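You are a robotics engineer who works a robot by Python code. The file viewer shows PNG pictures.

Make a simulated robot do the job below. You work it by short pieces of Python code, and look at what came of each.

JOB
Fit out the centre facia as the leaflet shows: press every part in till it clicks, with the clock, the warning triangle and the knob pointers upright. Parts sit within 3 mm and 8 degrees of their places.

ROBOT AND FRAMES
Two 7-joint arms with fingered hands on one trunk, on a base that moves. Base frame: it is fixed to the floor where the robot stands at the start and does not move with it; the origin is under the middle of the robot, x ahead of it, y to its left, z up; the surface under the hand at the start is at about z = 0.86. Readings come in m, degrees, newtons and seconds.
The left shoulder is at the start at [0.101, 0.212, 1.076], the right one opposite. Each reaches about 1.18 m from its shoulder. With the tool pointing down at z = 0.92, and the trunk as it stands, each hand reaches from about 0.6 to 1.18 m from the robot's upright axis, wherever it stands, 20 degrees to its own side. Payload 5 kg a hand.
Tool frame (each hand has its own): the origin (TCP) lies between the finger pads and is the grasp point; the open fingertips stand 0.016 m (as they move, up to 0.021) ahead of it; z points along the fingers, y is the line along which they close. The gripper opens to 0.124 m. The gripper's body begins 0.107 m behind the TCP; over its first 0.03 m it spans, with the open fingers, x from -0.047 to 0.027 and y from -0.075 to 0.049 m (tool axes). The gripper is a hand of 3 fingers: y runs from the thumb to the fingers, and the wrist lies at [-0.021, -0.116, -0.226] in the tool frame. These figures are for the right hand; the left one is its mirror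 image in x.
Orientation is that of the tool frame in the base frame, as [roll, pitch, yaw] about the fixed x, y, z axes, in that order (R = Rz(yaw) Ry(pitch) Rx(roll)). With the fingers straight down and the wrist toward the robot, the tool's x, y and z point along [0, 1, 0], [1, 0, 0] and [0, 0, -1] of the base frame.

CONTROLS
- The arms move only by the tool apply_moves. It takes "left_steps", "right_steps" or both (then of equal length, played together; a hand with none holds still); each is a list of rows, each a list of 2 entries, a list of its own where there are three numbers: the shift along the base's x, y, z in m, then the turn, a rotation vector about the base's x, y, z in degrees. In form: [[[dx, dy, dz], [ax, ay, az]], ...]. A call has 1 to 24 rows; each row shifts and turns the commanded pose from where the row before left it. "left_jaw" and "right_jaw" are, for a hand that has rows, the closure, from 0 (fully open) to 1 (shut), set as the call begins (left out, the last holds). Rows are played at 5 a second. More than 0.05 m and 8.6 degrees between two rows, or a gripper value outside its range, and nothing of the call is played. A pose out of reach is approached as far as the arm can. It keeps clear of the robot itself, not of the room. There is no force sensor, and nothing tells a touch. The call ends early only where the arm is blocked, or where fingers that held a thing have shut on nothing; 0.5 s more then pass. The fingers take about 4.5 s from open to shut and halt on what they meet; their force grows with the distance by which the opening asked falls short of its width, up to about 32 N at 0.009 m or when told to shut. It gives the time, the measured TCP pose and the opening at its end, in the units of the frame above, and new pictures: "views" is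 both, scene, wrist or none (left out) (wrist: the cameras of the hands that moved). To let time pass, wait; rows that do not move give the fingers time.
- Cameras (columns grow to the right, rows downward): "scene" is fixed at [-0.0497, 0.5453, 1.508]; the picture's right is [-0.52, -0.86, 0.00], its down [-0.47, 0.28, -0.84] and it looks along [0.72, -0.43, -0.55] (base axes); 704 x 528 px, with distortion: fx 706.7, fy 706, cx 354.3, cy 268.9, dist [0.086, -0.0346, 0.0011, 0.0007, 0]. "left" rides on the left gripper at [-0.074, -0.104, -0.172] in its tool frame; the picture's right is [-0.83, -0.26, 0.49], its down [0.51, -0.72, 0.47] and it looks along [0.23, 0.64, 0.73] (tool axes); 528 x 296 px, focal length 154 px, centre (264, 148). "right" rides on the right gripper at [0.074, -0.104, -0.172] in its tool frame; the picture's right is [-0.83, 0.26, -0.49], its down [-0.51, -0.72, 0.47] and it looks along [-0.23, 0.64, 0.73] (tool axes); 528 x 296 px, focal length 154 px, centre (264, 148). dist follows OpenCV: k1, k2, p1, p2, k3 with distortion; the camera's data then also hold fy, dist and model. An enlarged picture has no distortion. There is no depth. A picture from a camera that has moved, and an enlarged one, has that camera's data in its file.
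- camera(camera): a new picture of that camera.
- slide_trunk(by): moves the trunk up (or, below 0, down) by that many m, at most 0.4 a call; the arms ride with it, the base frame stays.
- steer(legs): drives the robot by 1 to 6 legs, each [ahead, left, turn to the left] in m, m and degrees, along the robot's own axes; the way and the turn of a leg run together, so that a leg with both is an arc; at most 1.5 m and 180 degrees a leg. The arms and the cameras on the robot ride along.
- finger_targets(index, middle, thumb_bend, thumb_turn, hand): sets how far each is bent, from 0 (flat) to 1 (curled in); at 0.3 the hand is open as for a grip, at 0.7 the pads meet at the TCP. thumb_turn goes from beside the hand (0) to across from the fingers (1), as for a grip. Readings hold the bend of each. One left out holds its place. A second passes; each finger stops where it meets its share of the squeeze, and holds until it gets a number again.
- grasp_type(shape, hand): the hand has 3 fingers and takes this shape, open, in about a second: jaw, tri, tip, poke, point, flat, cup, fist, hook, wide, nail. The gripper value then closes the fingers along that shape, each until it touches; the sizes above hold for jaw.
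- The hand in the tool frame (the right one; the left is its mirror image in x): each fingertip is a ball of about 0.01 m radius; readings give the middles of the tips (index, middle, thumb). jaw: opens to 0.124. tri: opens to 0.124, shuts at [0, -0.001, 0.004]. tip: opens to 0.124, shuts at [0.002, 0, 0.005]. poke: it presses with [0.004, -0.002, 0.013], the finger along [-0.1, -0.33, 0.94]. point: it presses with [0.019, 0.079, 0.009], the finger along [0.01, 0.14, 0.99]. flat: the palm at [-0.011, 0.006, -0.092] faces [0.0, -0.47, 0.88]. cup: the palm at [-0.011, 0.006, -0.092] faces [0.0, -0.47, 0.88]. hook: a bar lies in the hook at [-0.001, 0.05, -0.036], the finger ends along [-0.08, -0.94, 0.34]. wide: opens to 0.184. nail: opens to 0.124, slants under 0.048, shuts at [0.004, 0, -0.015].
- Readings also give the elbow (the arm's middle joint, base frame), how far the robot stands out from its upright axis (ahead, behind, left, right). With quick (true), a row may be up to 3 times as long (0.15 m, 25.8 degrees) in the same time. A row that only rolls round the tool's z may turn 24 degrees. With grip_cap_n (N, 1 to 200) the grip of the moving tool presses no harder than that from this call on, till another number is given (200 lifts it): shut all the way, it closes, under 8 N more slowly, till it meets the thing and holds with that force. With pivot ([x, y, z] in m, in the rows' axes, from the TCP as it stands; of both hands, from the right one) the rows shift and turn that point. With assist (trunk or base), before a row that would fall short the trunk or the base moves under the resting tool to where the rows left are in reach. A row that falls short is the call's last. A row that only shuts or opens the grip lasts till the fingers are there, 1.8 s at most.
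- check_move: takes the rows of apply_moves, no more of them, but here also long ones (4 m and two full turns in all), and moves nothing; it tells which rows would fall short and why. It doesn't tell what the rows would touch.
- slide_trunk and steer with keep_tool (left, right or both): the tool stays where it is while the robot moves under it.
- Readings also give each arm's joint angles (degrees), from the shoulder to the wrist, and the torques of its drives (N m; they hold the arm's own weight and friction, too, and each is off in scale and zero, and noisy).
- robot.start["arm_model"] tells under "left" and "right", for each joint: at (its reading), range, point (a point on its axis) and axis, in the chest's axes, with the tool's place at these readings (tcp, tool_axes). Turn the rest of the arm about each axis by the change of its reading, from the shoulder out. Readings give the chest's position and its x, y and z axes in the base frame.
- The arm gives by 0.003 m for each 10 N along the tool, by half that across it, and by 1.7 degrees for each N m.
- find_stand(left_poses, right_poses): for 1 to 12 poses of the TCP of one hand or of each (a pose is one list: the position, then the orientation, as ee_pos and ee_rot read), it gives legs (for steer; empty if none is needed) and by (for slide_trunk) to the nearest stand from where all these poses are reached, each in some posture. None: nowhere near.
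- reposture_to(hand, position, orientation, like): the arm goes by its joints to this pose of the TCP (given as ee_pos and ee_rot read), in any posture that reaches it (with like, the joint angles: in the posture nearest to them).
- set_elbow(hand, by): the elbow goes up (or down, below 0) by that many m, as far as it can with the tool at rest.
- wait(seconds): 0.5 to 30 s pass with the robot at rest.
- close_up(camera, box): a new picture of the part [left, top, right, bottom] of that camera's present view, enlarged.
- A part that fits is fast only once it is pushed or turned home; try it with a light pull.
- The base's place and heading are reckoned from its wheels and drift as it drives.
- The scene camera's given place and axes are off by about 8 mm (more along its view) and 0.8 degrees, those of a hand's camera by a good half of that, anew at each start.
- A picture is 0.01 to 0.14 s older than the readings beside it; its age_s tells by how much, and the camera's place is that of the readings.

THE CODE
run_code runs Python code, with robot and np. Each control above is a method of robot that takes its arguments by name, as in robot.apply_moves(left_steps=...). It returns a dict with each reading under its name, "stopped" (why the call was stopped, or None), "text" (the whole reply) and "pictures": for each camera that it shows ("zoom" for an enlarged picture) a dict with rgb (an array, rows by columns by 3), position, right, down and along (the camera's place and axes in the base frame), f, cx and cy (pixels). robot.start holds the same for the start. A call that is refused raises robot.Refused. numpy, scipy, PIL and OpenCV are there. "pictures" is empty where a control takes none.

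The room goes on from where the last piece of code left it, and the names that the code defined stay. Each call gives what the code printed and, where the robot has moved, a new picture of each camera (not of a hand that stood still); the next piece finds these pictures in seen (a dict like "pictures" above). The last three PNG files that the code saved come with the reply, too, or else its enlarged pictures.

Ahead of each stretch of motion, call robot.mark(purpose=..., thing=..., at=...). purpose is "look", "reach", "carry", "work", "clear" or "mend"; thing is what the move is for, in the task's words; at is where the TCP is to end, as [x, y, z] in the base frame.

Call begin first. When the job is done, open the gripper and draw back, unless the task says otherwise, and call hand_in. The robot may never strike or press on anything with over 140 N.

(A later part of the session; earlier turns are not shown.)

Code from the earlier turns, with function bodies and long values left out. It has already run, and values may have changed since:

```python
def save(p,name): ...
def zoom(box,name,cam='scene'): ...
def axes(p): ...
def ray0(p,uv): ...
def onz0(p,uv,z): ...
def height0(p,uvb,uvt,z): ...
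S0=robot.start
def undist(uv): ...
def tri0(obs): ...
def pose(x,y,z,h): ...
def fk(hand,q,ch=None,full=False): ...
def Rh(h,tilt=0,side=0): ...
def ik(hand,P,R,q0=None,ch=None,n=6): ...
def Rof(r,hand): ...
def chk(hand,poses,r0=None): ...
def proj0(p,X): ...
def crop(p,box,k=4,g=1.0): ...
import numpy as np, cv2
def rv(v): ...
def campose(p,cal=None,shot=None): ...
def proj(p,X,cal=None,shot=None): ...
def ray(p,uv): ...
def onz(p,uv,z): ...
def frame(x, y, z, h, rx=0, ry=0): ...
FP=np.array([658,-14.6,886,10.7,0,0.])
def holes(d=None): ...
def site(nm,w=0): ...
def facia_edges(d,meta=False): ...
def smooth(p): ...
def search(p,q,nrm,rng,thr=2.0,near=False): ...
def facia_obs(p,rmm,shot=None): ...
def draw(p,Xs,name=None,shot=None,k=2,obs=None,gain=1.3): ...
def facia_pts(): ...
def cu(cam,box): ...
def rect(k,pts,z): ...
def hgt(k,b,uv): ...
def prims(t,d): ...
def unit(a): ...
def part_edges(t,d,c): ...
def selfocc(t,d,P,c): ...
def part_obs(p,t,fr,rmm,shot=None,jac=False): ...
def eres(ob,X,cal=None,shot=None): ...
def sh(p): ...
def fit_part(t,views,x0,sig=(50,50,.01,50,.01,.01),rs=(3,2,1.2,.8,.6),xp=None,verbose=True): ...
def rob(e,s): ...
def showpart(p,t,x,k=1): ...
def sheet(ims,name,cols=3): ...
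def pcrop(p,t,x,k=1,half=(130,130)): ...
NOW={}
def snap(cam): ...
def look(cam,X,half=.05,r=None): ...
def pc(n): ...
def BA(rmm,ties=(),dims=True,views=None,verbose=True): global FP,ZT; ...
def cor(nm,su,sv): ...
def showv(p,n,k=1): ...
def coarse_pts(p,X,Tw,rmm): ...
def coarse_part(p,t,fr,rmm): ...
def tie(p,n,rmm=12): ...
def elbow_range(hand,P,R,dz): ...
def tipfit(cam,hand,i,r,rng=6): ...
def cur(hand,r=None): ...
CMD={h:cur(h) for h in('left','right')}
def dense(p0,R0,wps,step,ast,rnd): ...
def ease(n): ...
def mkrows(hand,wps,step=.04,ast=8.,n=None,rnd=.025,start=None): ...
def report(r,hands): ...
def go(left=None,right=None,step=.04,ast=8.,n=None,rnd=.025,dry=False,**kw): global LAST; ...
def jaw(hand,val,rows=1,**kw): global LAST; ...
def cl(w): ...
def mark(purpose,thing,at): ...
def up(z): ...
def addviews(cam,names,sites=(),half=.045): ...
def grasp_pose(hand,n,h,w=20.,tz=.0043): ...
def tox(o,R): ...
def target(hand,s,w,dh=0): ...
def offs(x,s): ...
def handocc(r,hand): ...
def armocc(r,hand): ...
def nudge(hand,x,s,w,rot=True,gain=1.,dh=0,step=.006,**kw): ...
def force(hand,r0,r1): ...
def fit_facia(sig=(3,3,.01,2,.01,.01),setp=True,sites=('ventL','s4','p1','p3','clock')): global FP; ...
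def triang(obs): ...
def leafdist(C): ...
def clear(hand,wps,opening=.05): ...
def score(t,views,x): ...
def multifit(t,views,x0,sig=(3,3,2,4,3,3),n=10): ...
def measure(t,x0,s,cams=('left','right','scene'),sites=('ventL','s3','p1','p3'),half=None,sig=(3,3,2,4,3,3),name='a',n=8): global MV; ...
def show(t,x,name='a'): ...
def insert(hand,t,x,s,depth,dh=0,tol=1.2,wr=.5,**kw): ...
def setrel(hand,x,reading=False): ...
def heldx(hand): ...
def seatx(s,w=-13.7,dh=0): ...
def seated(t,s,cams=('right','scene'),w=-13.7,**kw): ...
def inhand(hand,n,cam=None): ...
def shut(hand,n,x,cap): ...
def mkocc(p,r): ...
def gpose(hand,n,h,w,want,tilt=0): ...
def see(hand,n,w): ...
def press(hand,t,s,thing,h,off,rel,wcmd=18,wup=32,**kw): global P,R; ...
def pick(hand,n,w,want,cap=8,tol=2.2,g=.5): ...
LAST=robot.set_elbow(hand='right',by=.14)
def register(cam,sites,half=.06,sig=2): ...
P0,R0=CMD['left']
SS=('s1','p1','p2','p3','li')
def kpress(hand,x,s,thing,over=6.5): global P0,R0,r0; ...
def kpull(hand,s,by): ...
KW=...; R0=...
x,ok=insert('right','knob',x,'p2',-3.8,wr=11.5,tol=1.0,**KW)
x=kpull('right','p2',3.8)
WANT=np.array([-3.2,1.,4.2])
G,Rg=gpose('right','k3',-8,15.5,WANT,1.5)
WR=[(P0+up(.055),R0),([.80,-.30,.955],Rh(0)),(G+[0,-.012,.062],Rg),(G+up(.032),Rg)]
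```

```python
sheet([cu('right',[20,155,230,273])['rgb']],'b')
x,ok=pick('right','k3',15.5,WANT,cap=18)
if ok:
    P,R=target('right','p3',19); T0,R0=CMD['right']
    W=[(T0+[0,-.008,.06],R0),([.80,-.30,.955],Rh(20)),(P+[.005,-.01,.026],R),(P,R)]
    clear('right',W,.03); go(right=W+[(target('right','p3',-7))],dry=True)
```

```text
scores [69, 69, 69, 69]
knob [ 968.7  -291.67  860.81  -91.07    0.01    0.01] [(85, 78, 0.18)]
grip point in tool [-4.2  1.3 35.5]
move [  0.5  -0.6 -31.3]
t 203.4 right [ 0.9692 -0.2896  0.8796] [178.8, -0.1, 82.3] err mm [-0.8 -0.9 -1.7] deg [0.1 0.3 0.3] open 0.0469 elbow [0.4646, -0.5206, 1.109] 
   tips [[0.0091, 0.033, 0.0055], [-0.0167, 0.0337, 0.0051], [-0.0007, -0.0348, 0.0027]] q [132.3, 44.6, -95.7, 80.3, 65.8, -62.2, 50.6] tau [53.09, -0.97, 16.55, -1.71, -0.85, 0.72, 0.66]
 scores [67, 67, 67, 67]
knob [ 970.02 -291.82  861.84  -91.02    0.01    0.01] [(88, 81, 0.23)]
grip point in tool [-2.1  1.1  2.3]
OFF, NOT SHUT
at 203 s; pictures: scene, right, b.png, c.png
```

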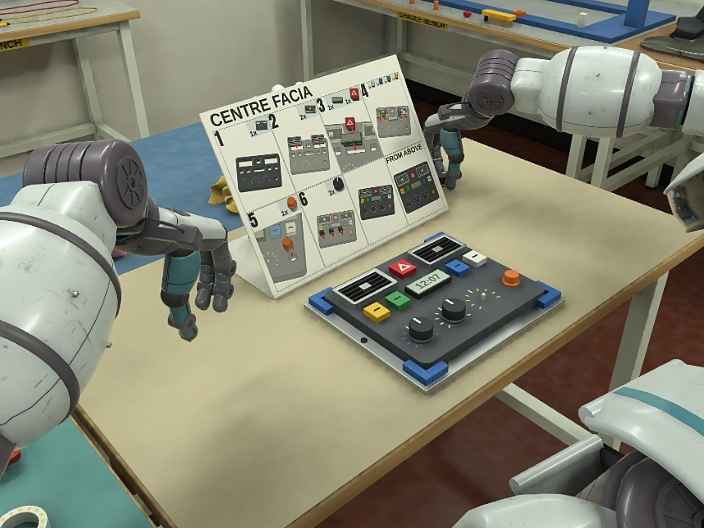

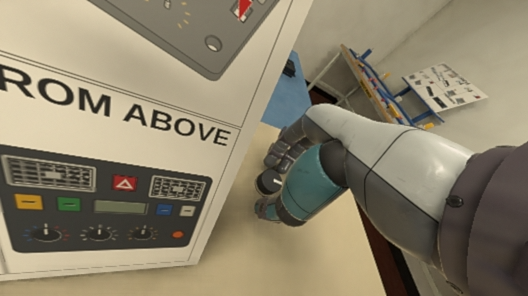

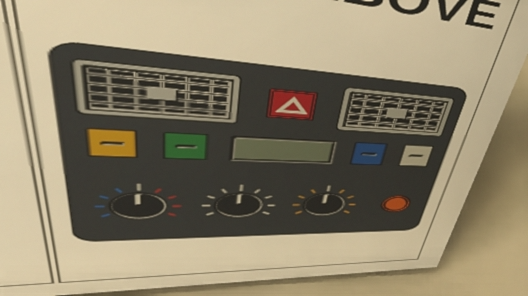

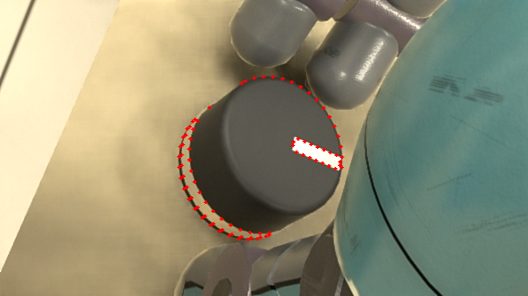

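```python
go(right=[(CMD['right'][0]+up(.0016),CMD['right'][1])],right_jaw=1,grip_cap_n=18)
x=shut('right','k3',x,18)
if LAST['right_opening']>.018 and abs(x[4:]).max()<3:
    P,R=target('right','p3',19); T0,R0=CMD['right']
    W=[(T0+[0,-.008,.06],R0),([.80,-.30,.955],Rh(20)),(P+[.005,-.01,.026],R),(P,R)]
    clear('right',W,.03); go(right=W+[(target('right','p3',-7))],dry=True)
    mark('carry','third knob',target('right','p3',1)[0])
    go(right=W,step=.035)
    x=measure('knob',heldx('right'),'p3',**KW); setrel('right',x)
```

```text
t 204.1 right [ 0.9687 -0.2914  0.8808] [178.8, 0.0, 82.4] err mm [-1.3 -2.7 -2.1] deg [0.  0.3 0.4] open 0.0359 elbow [0.4679, -0.5226, 1.1085] 
   tips [[0.0089, 0.0264, 0.0059], [-0.0166, 0.0275, 0.0055], [-0.0002, -0.0292, 0.003]] q [132.4, 44.6, -95.7, 80.3, 65.8, -62.3, 50.5] tau [53.9, -0.76, 16.03, -1.72, -0.83, 0.65, 0.71]
t 205.0 right [ 0.9687 -0.2914  0.881 ] [178.8, 0.0, 82.4] err mm [-1.3 -2.7 -1.9] deg [0.  0.3 0.4] open 0.0242 elbow [0.4679, -0.5226, 1.1085] 
   tips [[0.009, 0.0207, 0.0053], [-0.016, 0.0202, 0.0048], [-0.0002, -0.0251, 0.0035]] q [132.4, 44.6, -95.7, 80.3, 65.8, -62.3, 50.5] tau [53.39, -0.76, 16.04, -1.86, -0.84, 0.61, 0.69]
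 scores [46, 46, 46, 46, 46, 46, 46, 40]
knob [ 967.57 -291.28  862.36  -90.07   -0.04    0.86] [(65, 58, 0.22)]
in hand [-0.  -1.5 18.6]
clearance {'hand-leaf': 0.033, 'other arm': 0.313, 'cam-leaf': 0.062, 'arm-leaf': 0.093, 'arm-table': 0.166}
18 every row is in reach
right fingertips at the last pose, as now bent (base frame): [[0.573, -0.052, 0.894], [0.597, -0.052, 0.894], [0.583, -0.097, 0.895]]
t 209.2 right [ 0.5818 -0.0722  0.9229] [178.1, -0.4, -177.5] err mm [-2.6 -0.2 -3.2] deg [-0.2  0.2  0.2] open 0.0233 elbow [0.4029, -0.58, 1.0928] 
   tips [[0.0078, 0.0201, 0.0048], [-0.016, 0.0202, 0.0048], [-0.0003, -0.0238, 0.0031]] q [129.6, 55.0, -84.3, 121.5, 114.1, -61.4, -29.4] tau [38.61, 1.53, 15.12, -2.11, 1.21, 0.81, 0.67]
 reg left [-0.41 -1.01 -0.34 -0.04 -0.08 -0.01] [(50, 50), (49, 49), (43, 42), (49, 45), (39, 34)]
 reg right [-0.25 -1.68  0.21  0.11  0.06  0.01] [(17, 16), (29, 28), (34, 34), (22, 20), (26, 24)]
 scores [97, 97, 96, 58, 39, 33, 32, 30]
knob [583.37 -72.36 903.61   9.47   0.05  -0.55] [(62, 34, 0.36), (59, 50, 0.28), (81, 53, 0.51)]
  >> off from p3 u,v,w [-0.67 -0.92 15.15] yaw -0.4 tilt [ 0.1 -0.5]
in hand [ 1.  -1.1 22.5]
at 209 s; pictures: scene, right, a.png
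```

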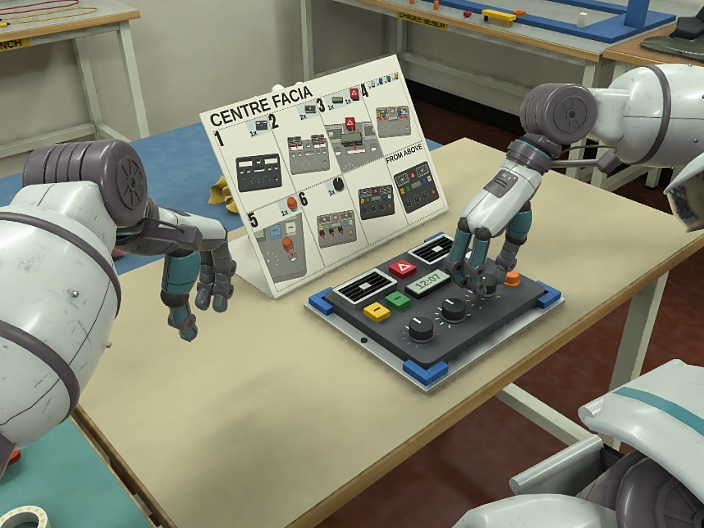

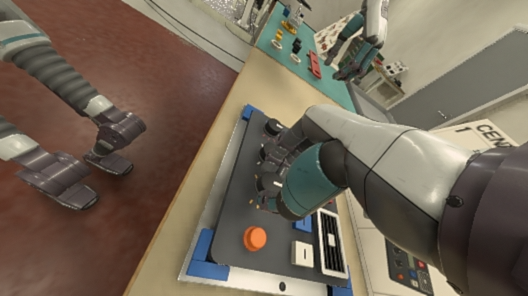

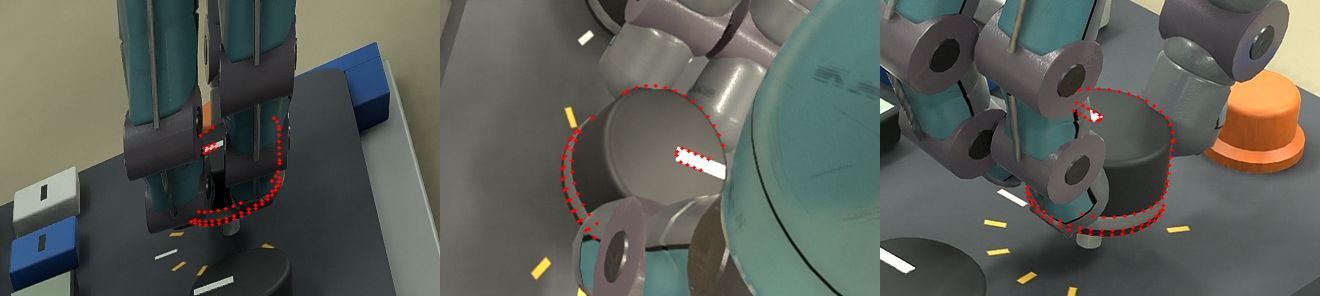

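```python
x1=measure('knob',x,'p3',**KW); assert np.linalg.norm((x1-x)[:3])<.8
x=x1; setrel('right',x)
x,ok=insert('right','knob',x,'p3',-3.8,wr=11.3,tol=1.0,**KW)
if ok and x[2]-FP[2]<5.5 and abs(x[3]-FP[3])<2.5:
    x=kpress('right',x,'p3','third knob',over=6.5)
```

```text
reg left [-0.43 -1.03 -0.35 -0.04 -0.08 -0.01] [(50, 50), (49, 49), (43, 42), (49, 45), (38, 34)]
 reg right [-0.24 -1.69  0.2   0.11  0.06  0.01] [(17, 16), (29, 28), (34, 34), (22, 20), (26, 24)]
 scores [98, 98, 97, 97, 97, 97, 97, 96]
knob [583.42 -72.36 903.57   9.3   -0.04  -0.68] [(62, 34, 0.45), (59, 50, 0.26), (81, 59, 0.56)]
  >> off from p3 u,v,w [-0.66 -0.88 15.11] yaw -0.5 tilt [-0.  -0.7]
in hand [ 0.9 -1.1 22.5]
t 209.8 right [ 0.5838 -0.0738  0.9208] [177.8, -0.8, -176.9] err mm [-1.8 -1.3 -1.5] deg [ 0.1 -0.   0.3] open 0.0232 elbow [0.4043, -0.5829, 1.095] 
   tips [[0.0078, 0.0201, 0.0048], [-0.0165, 0.0191, 0.0045], [0.0003, -0.025, 0.0029]] q [129.0, 55.0, -84.2, 120.9, 114.8, -61.5, -30.6] tau [40.1, 0.19, 15.18, -1.84, 1.27, 0.7, 0.67]
 reg left [-0.37 -0.99 -0.4  -0.03 -0.08 -0.01] [(50, 50), (49, 49), (40, 38), (44, 40), (32, 29)]
 reg right [-1.03  0.2   0.85  0.2   0.06 -0.07] [(15, 14), (28, 26), (34, 34), (20, 20), (24, 24)]
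 scores [104, 104, 103, 103]
knob [584.8  -73.44 900.34   9.57   0.31   0.13] [(74, 36, 0.52), (64, 52, 0.26), (85, 58, 0.55)]
  >> off from p3 u,v,w [ 0.64  0.3  11.88] yaw -0.3 tilt [0.3 0.1]
in hand [ 0.5 -1.7 21.9]
t 210.8 right [ 0.582  -0.0719  0.9126] [177.9, -0.8, -176.9] err mm [-3.3  0.2 -1.6] deg [-0.  -0.   0.3] open 0.0232 elbow [0.4033, -0.582, 1.0863] 
   tips [[0.0078, 0.0201, 0.0048], [-0.0165, 0.0191, 0.0045], [0.0003, -0.025, 0.0029]] q [128.3, 55.0, -84.4, 121.0, 114.0, -61.1, -30.7] tau [38.86, 1.33, 15.06, -1.47, 1.01, 0.8, 0.63]
 reg left [-0.33 -1.1  -0.36 -0.03 -0.09 -0.  ] [(50, 50), (49, 49), (38, 36), (42, 39), (30, 27)]
 reg right [-0.69  0.41  0.77  0.13  0.07 -0.03] [(17, 15), (27, 25), (34, 34), (20, 20), (25, 25)]
 scores [106, 106, 106, 106]
knob [584.59 -72.7  892.26   8.77   0.48  -0.05] [(65, 32, 0.23), (57, 49, 0.22), (80, 55, 0.4)]
  >> off from p3 u,v,w [-0.12  0.22  3.81] yaw -1.1 tilt [ 0.5 -0.1]
in hand [ 0.4 -1.4 21.9]
t 211.8 right [ 0.5829 -0.072   0.908 ] [177.8, -0.6, -177.0] err mm [-2.4  0.1  4.1] deg [ 0.1 -0.2  0.2] open 0.0237 elbow [0.4025, -0.5843, 1.0839] 
   tips [[0.0078, 0.0201, 0.0048], [-0.0154, 0.0185, 0.0039], [0.0003, -0.025, 0.0029]] q [127.7, 55.1, -84.4, 121.2, 113.4, -60.7, -30.7] tau [30.98, 1.14, 8.68, -0.76, -0.02, -0.01, 0.54]
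  force on thing about [  1.   2. -15.]
 reg right [-1.28 -0.09  0.86  0.14  0.11  0.03] [(17, 12), (27, 25), (35, 33), (20, 19), (25, 25)]
 scores [77, 77, 76, 76]
knob [584.19 -72.9  889.21   9.67  -0.22   0.19] [(58, 50, 0.21), (80, 52, 0.42)]
  >> off from p3 u,v,w [ 0.01 -0.2   0.76] yaw -0.2 tilt [-0.2  0.2]
at 212 s; pictures: scene, right, a.png, b.png
```

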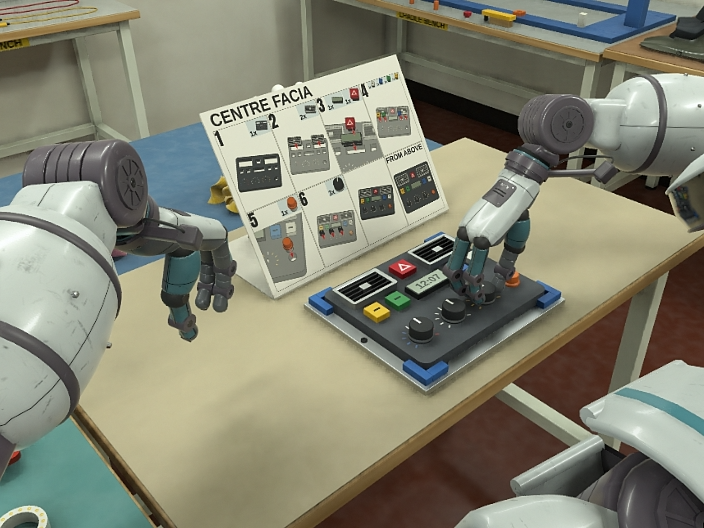

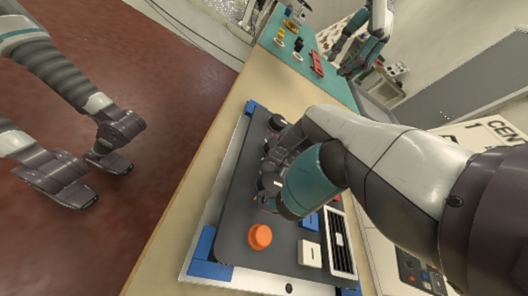

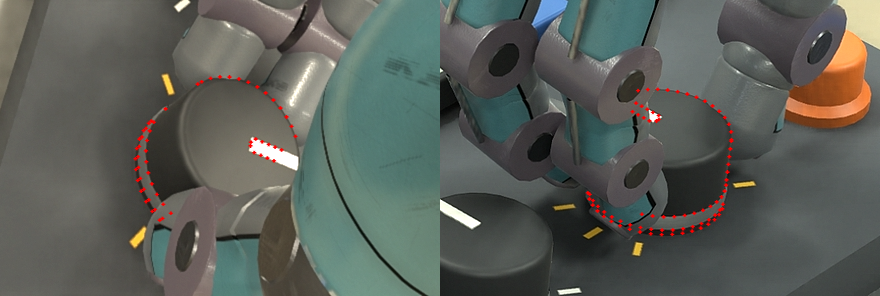

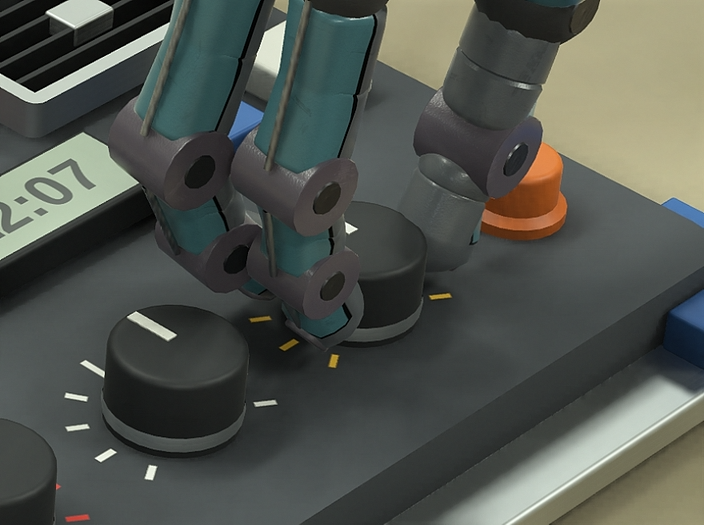

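```python
x=kpull('right','p3',3.3)
```

```text
t 213.1 right [ 0.5815 -0.0733  0.911 ] [177.9, -0.9, -177.0] err mm [-3.8 -1.2 -2.7] deg [-0.   0.1  0.2] open 0.0239 elbow [0.4025, -0.5843, 1.0839] 
   tips [[0.0088, 0.0208, 0.0048], [-0.0159, 0.0201, 0.0047], [0.0002, -0.0246, 0.0044]] q [127.8, 55.1, -84.1, 121.2, 113.7, -61.2, -30.5] tau [41.63, 1.4, 17.25, -2.18, 1.31, 1.08, 0.72]
  force on thing about [ 0. -1.  5.]
 scores [37, 37, 37, 37, 37, 37]
knob [584.03 -73.15 889.32   9.43  -0.05  -0.08] [(82, 52, 0.5)]
  >> off from p3 u,v,w [ 0.22 -0.41  0.86] yaw -0.4 tilt [-0.1 -0.1]
facia [652.25 -21.71 888.51   9.93   0.     0.01] change [-0.39 -0.29  0.05  0.1  -0.01  0.01] 188 160
knob in the facia frame [ 38.91 -76.06   0.79]
at 213 s; pictures: scene, a.png, b.png
```

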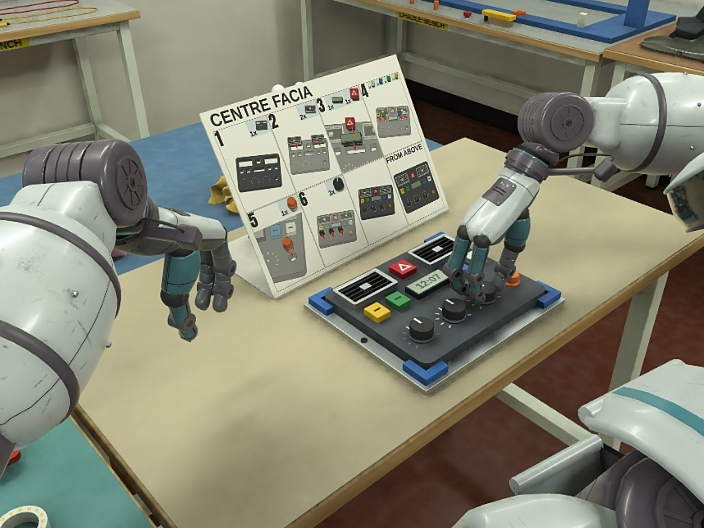

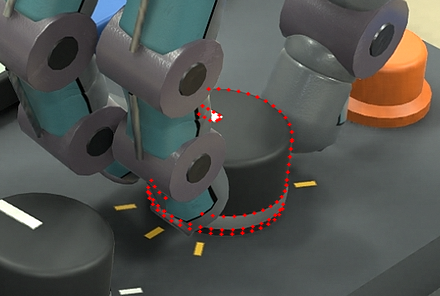

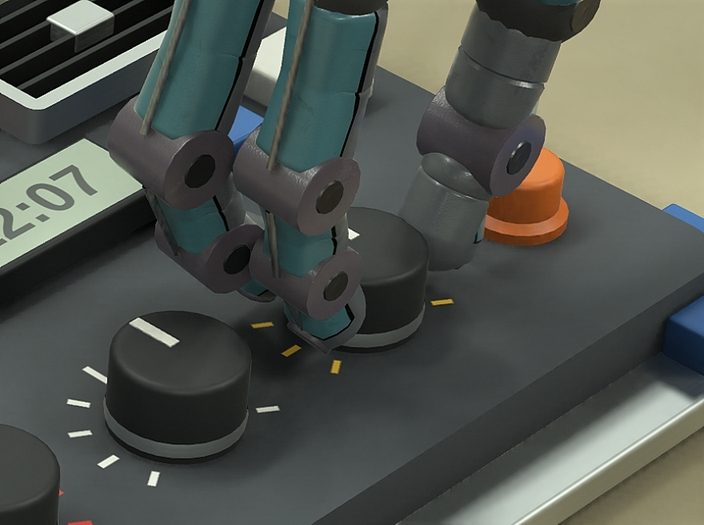

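```python
E=np.array([.66,-.33,1.02])
mark('clear','third knob',E)
jaw('right',cl(.038),grip_cap_n=12)
go(right=[(P0+up(.055),R0)],step=.025)
WR=[(E,Rh(55))]; clear('right',WR,.124)
go([CMD['left']],WR,step=.025,left_jaw=0,right_jaw=0,n=15)
fit_facia(sites=('ventL','s4','p1','p3','li'))
fit_facia(sig=(.5,.5,2,.2,1,1),setp=False,sites=('ventL','s4','p1','p3','li'))
for c in('left','right','scene'): register(c,SS if c!='scene' else ())
for t,s in[('vent','ventL'),('vent','ventR'),('clock','clock'),('tri','tri'),('sw','s1'),('sw','s2'),('sw','s3'),('sw','s4'),('li','li'),('knob','p1'),('knob','p2'),('knob','p3')]:
    vs=[p for p in(look(c,site(s,8),.04 if t in('vent','clock') else .028) for c in('left','right','scene')) if p is not None]
    offs(multifit(t,vs,seatx(s,1.3 if t=='knob' else -13.7),(.6,.6,2,.01 if t=='li' else 2,1,1),4),s)
save(cu('scene',[295,215,575,400]),'a.png')
a=S0['pictures']['scene']['rgb']; b=NOW['scene']['rgb']
print('leaflet shift px',cv2.phaseCorrelate(a[115:250,250:380].mean(2),b[115:250,250:380].mean(2)))
```

```text
t 214.4 right [ 0.5824 -0.0726  0.9121] [177.8, -0.8, -177.0] err mm [-2.9 -0.5 -1.6] deg [ 0.1 -0.   0.2] open 0.0354 elbow [0.4025, -0.5843, 1.0839] 
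   tips [[0.0086, 0.0286, 0.0068], [-0.0158, 0.0282, 0.0042], [-0.0002, -0.0297, 0.0038]] q [127.9, 55.1, -84.0, 121.1, 113.8, -61.3, -30.6] tau [38.89, 1.45, 14.72, -1.67, 1.04, 0.77, 0.7]
t 215.6 right [ 0.5832 -0.0726  0.9641] [177.8, -0.8, -177.0] err mm [-2.1 -0.5 -1.3] deg [ 0.1 -0.   0.2] open 0.035 elbow [0.4067, -0.5792, 1.1096] 
   tips [[0.0086, 0.0286, 0.0068], [-0.0158, 0.0282, 0.0042], [-0.0002, -0.0297, 0.0038]] q [131.8, 54.3, -81.7, 119.8, 117.8, -64.6, -29.1] tau [39.98, -1.14, 15.17, -2.46, 1.23, 0.68, 0.75]
clearance {'hand-leaf': 0.201, 'other arm': 0.267, 'cam-leaf': 0.403, 'arm-leaf': 0.305, 'arm-table': 0.197}
t 219.0 left [0.6393 0.3389 0.9895] [-180.0, -0.1, 39.8] err mm [-0.7 -1.1 -0.5] deg [ 0.1 -0.1 -0.2] open 0.1159 elbow [0.2172, 0.6768, 1.1151] 
   tips [[-0.0087, 0.0713, 0.0042], [0.0163, 0.0721, 0.0041], [-0.0005, -0.0721, 0.0023]] q [148.9, 79.3, -96.4, 115.8, 108.9, -66.0, -13.7] tau [21.45, -14.79, 24.18, -4.58, 0.3, 1.6, -0.33]
t 219.0 right [ 0.6572 -0.3319  1.0185] [179.9, -0.1, 145.2] err mm [-2.8 -1.9 -1.5] deg [0.1 0.  0.2] open 0.1186 elbow [0.2526, -0.6663, 1.1098] 
   tips [[0.009, 0.071, 0.0045], [-0.0168, 0.0706, 0.0054], [-0.0005, -0.0732, 0.0014]] q [137.2, 75.3, -80.6, 111.1, 111.0, -71.7, -17.8] tau [30.65, -6.63, 14.69, -2.65, 0.72, 0.77, 0.6]
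facia [652.27 -21.69 888.47   9.96   0.01  -0.  ] change [-0.37 -0.26  0.    0.13  0.   -0.  ] 235 193
facia [652.12 -21.55 888.61   9.96   0.02   0.01] change [-0.16  0.14  0.15  0.    0.01  0.02] 235 191
 reg left [-0.22 -0.23 -0.85  0.06 -0.1  -0.04] [(50, 50), (49, 49), (44, 41), (52, 47), (39, 36)]
 reg right [ 0.19  0.59  0.35  0.14  0.08 -0.02] [(38, 34), (36, 32), (51, 43), (38, 36), (37, 37)]
 scores [496, 496, 496, 496]
vent [693.55  66.91 874.31   9.94  -0.    -0.04] [(192, 172, 0.16), (192, 170, 0.22), (192, 192, 0.07)]
  >> off from ventL u,v,w [ -0.04  -0.06 -14.18] yaw -0.0 tilt [-0. -0.]
 scores [500, 500, 500, 500]
vent [721.27 -90.83 874.23   9.97   0.02  -0.05] [(192, 173, 0.11), (212, 209, 0.26), (172, 172, 0.09)]
  >> off from ventR u,v,w [ -0.05  -0.04 -14.23] yaw 0.0 tilt [ 0. -0.]
 scores [324, 324, 324, 324]
clock [652.32 -21.71 874.25   9.89   0.02  -0.09] [(144, 128, 0.19), (144, 134, 0.35), (144, 138, 0.26)]
  >> off from clock u,v,w [  0.03   0.04 -14.21] yaw -0.1 tilt [ 0.  -0.1]
 scores [251, 251, 251, 251]
tri [707.31 -11.92 874.32   9.97   0.19   0.35] [(99, 99, 0.12), (99, 99, 0.29), (99, 99, 0.21)]
  >> off from tri u,v,w [ -0.1   -0.14 -14.15] yaw 0.0 tilt [0.2 0.4]
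 scores [190, 190, 190, 190]
sw [633.39  84.87 874.39   8.95   0.08   0.21] [(74, 74, 0.15), (74, 74, 0.24), (74, 74, 0.24)]
  >> off from s1 u,v,w [ -0.1   -0.17 -14.09] yaw -1.0 tilt [0.1 0.2]
 scores [187, 187, 187, 187]
sw [640.7   43.51 874.27   9.95   0.26   0.29] [(74, 70, 0.15), (74, 73, 0.1), (74, 74, 0.21)]
  >> off from s2 u,v,w [ -0.14  -0.13 -14.21] yaw -0.0 tilt [0.3 0.3]
 scores [194, 194, 194, 194]
sw [663.51 -86.71 874.21   9.34  -0.03   0.32] [(74, 74, 0.16), (74, 73, 0.09), (74, 74, 0.28)]
  >> off from s3 u,v,w [ -0.08  -0.18 -14.24] yaw -0.6 tilt [-0.   0.3]
 scores [181, 181, 181, 181]
sw [ 670.81 -127.97  874.27   10.16    0.5     0.23] [(74, 61, 0.15), (74, 74, 0.14), (74, 74, 0.28)]
  >> off from s4 u,v,w [ -0.22  -0.12 -14.18] yaw 0.2 tilt [0.5 0.2]
 scores [205, 205, 205, 205]
li [ 595.38 -137.38  874.21    9.96    0.04   -0.05] [(78, 71, 0.13), (77, 72, 0.12), (78, 77, 0.07)]
  >> off from li u,v,w [  0.03  -0.02 -14.24] yaw -0.0 tilt [ 0.  -0.1]
 scores [249, 249, 249, 249]
knob [560.99  58.78 889.18   8.61  -0.18  -0.35] [(108, 103, 0.2), (109, 104, 0.21), (109, 92, 0.26)]
  >> off from p1 u,v,w [0.06 0.03 0.7 ] yaw -1.3 tilt [-0.2 -0.3]
 scores [248, 248, 248, 248]
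knob [572.56  -7.29 889.17  10.31  -0.21  -0.22] [(109, 101, 0.19), (109, 104, 0.19), (109, 94, 0.22)]
  >> off from p2 u,v,w [0.07 0.   0.71] yaw 0.4 tilt [-0.2 -0.2]
 scores [250, 250, 250, 250]
knob [584.19 -73.35 889.15   9.49  -0.15  -0.31] [(109, 98, 0.19), (108, 102, 0.15), (110, 93, 0.18)]
  >> off from p3 u,v,w [0.08 0.04 0.69] yaw -0.5 tilt [-0.2 -0.3]
leaflet shift px ((0.5070200366668303, 0.49875522505102765), 0.9887157390862774)
at 252 s; pictures: scene, right, left, a.png
```

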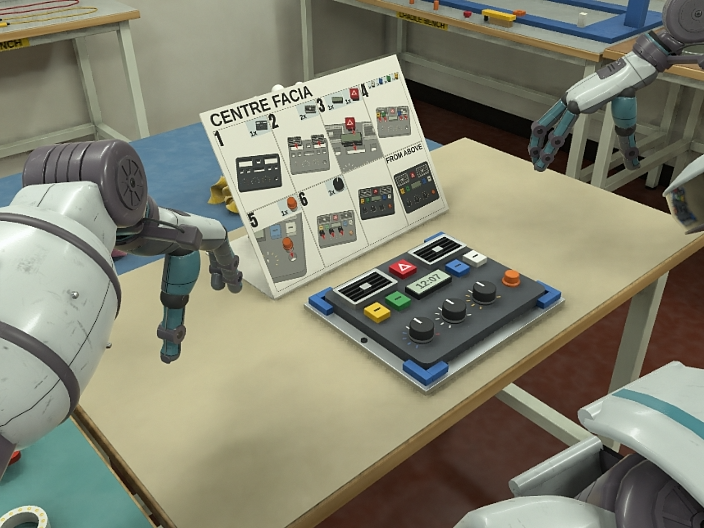

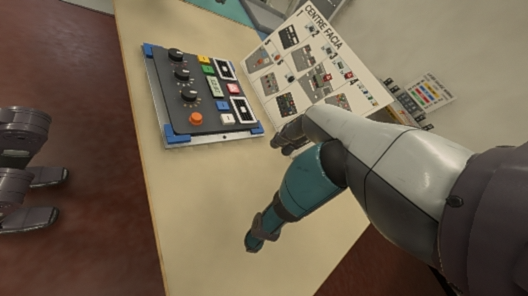

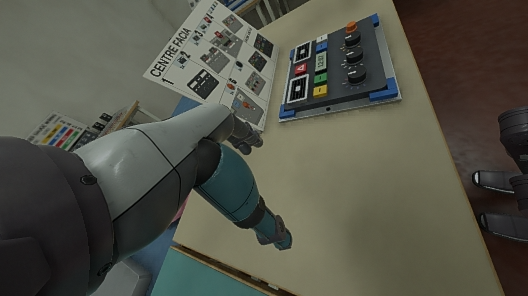

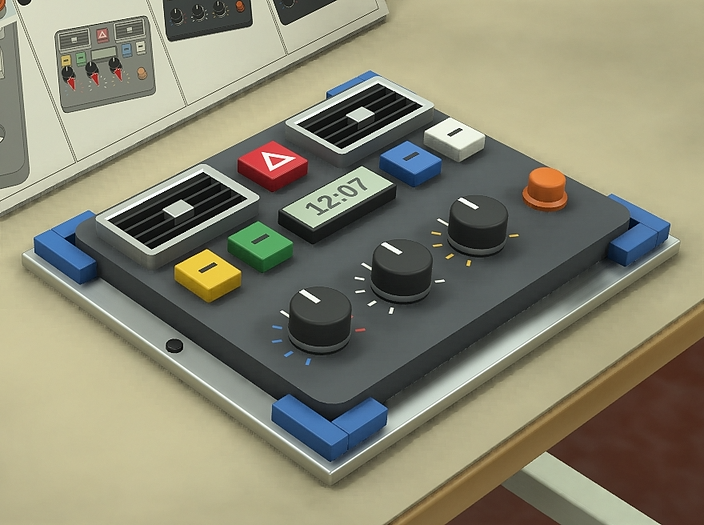

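Request:
hand_in()

```text
Handed in.
```

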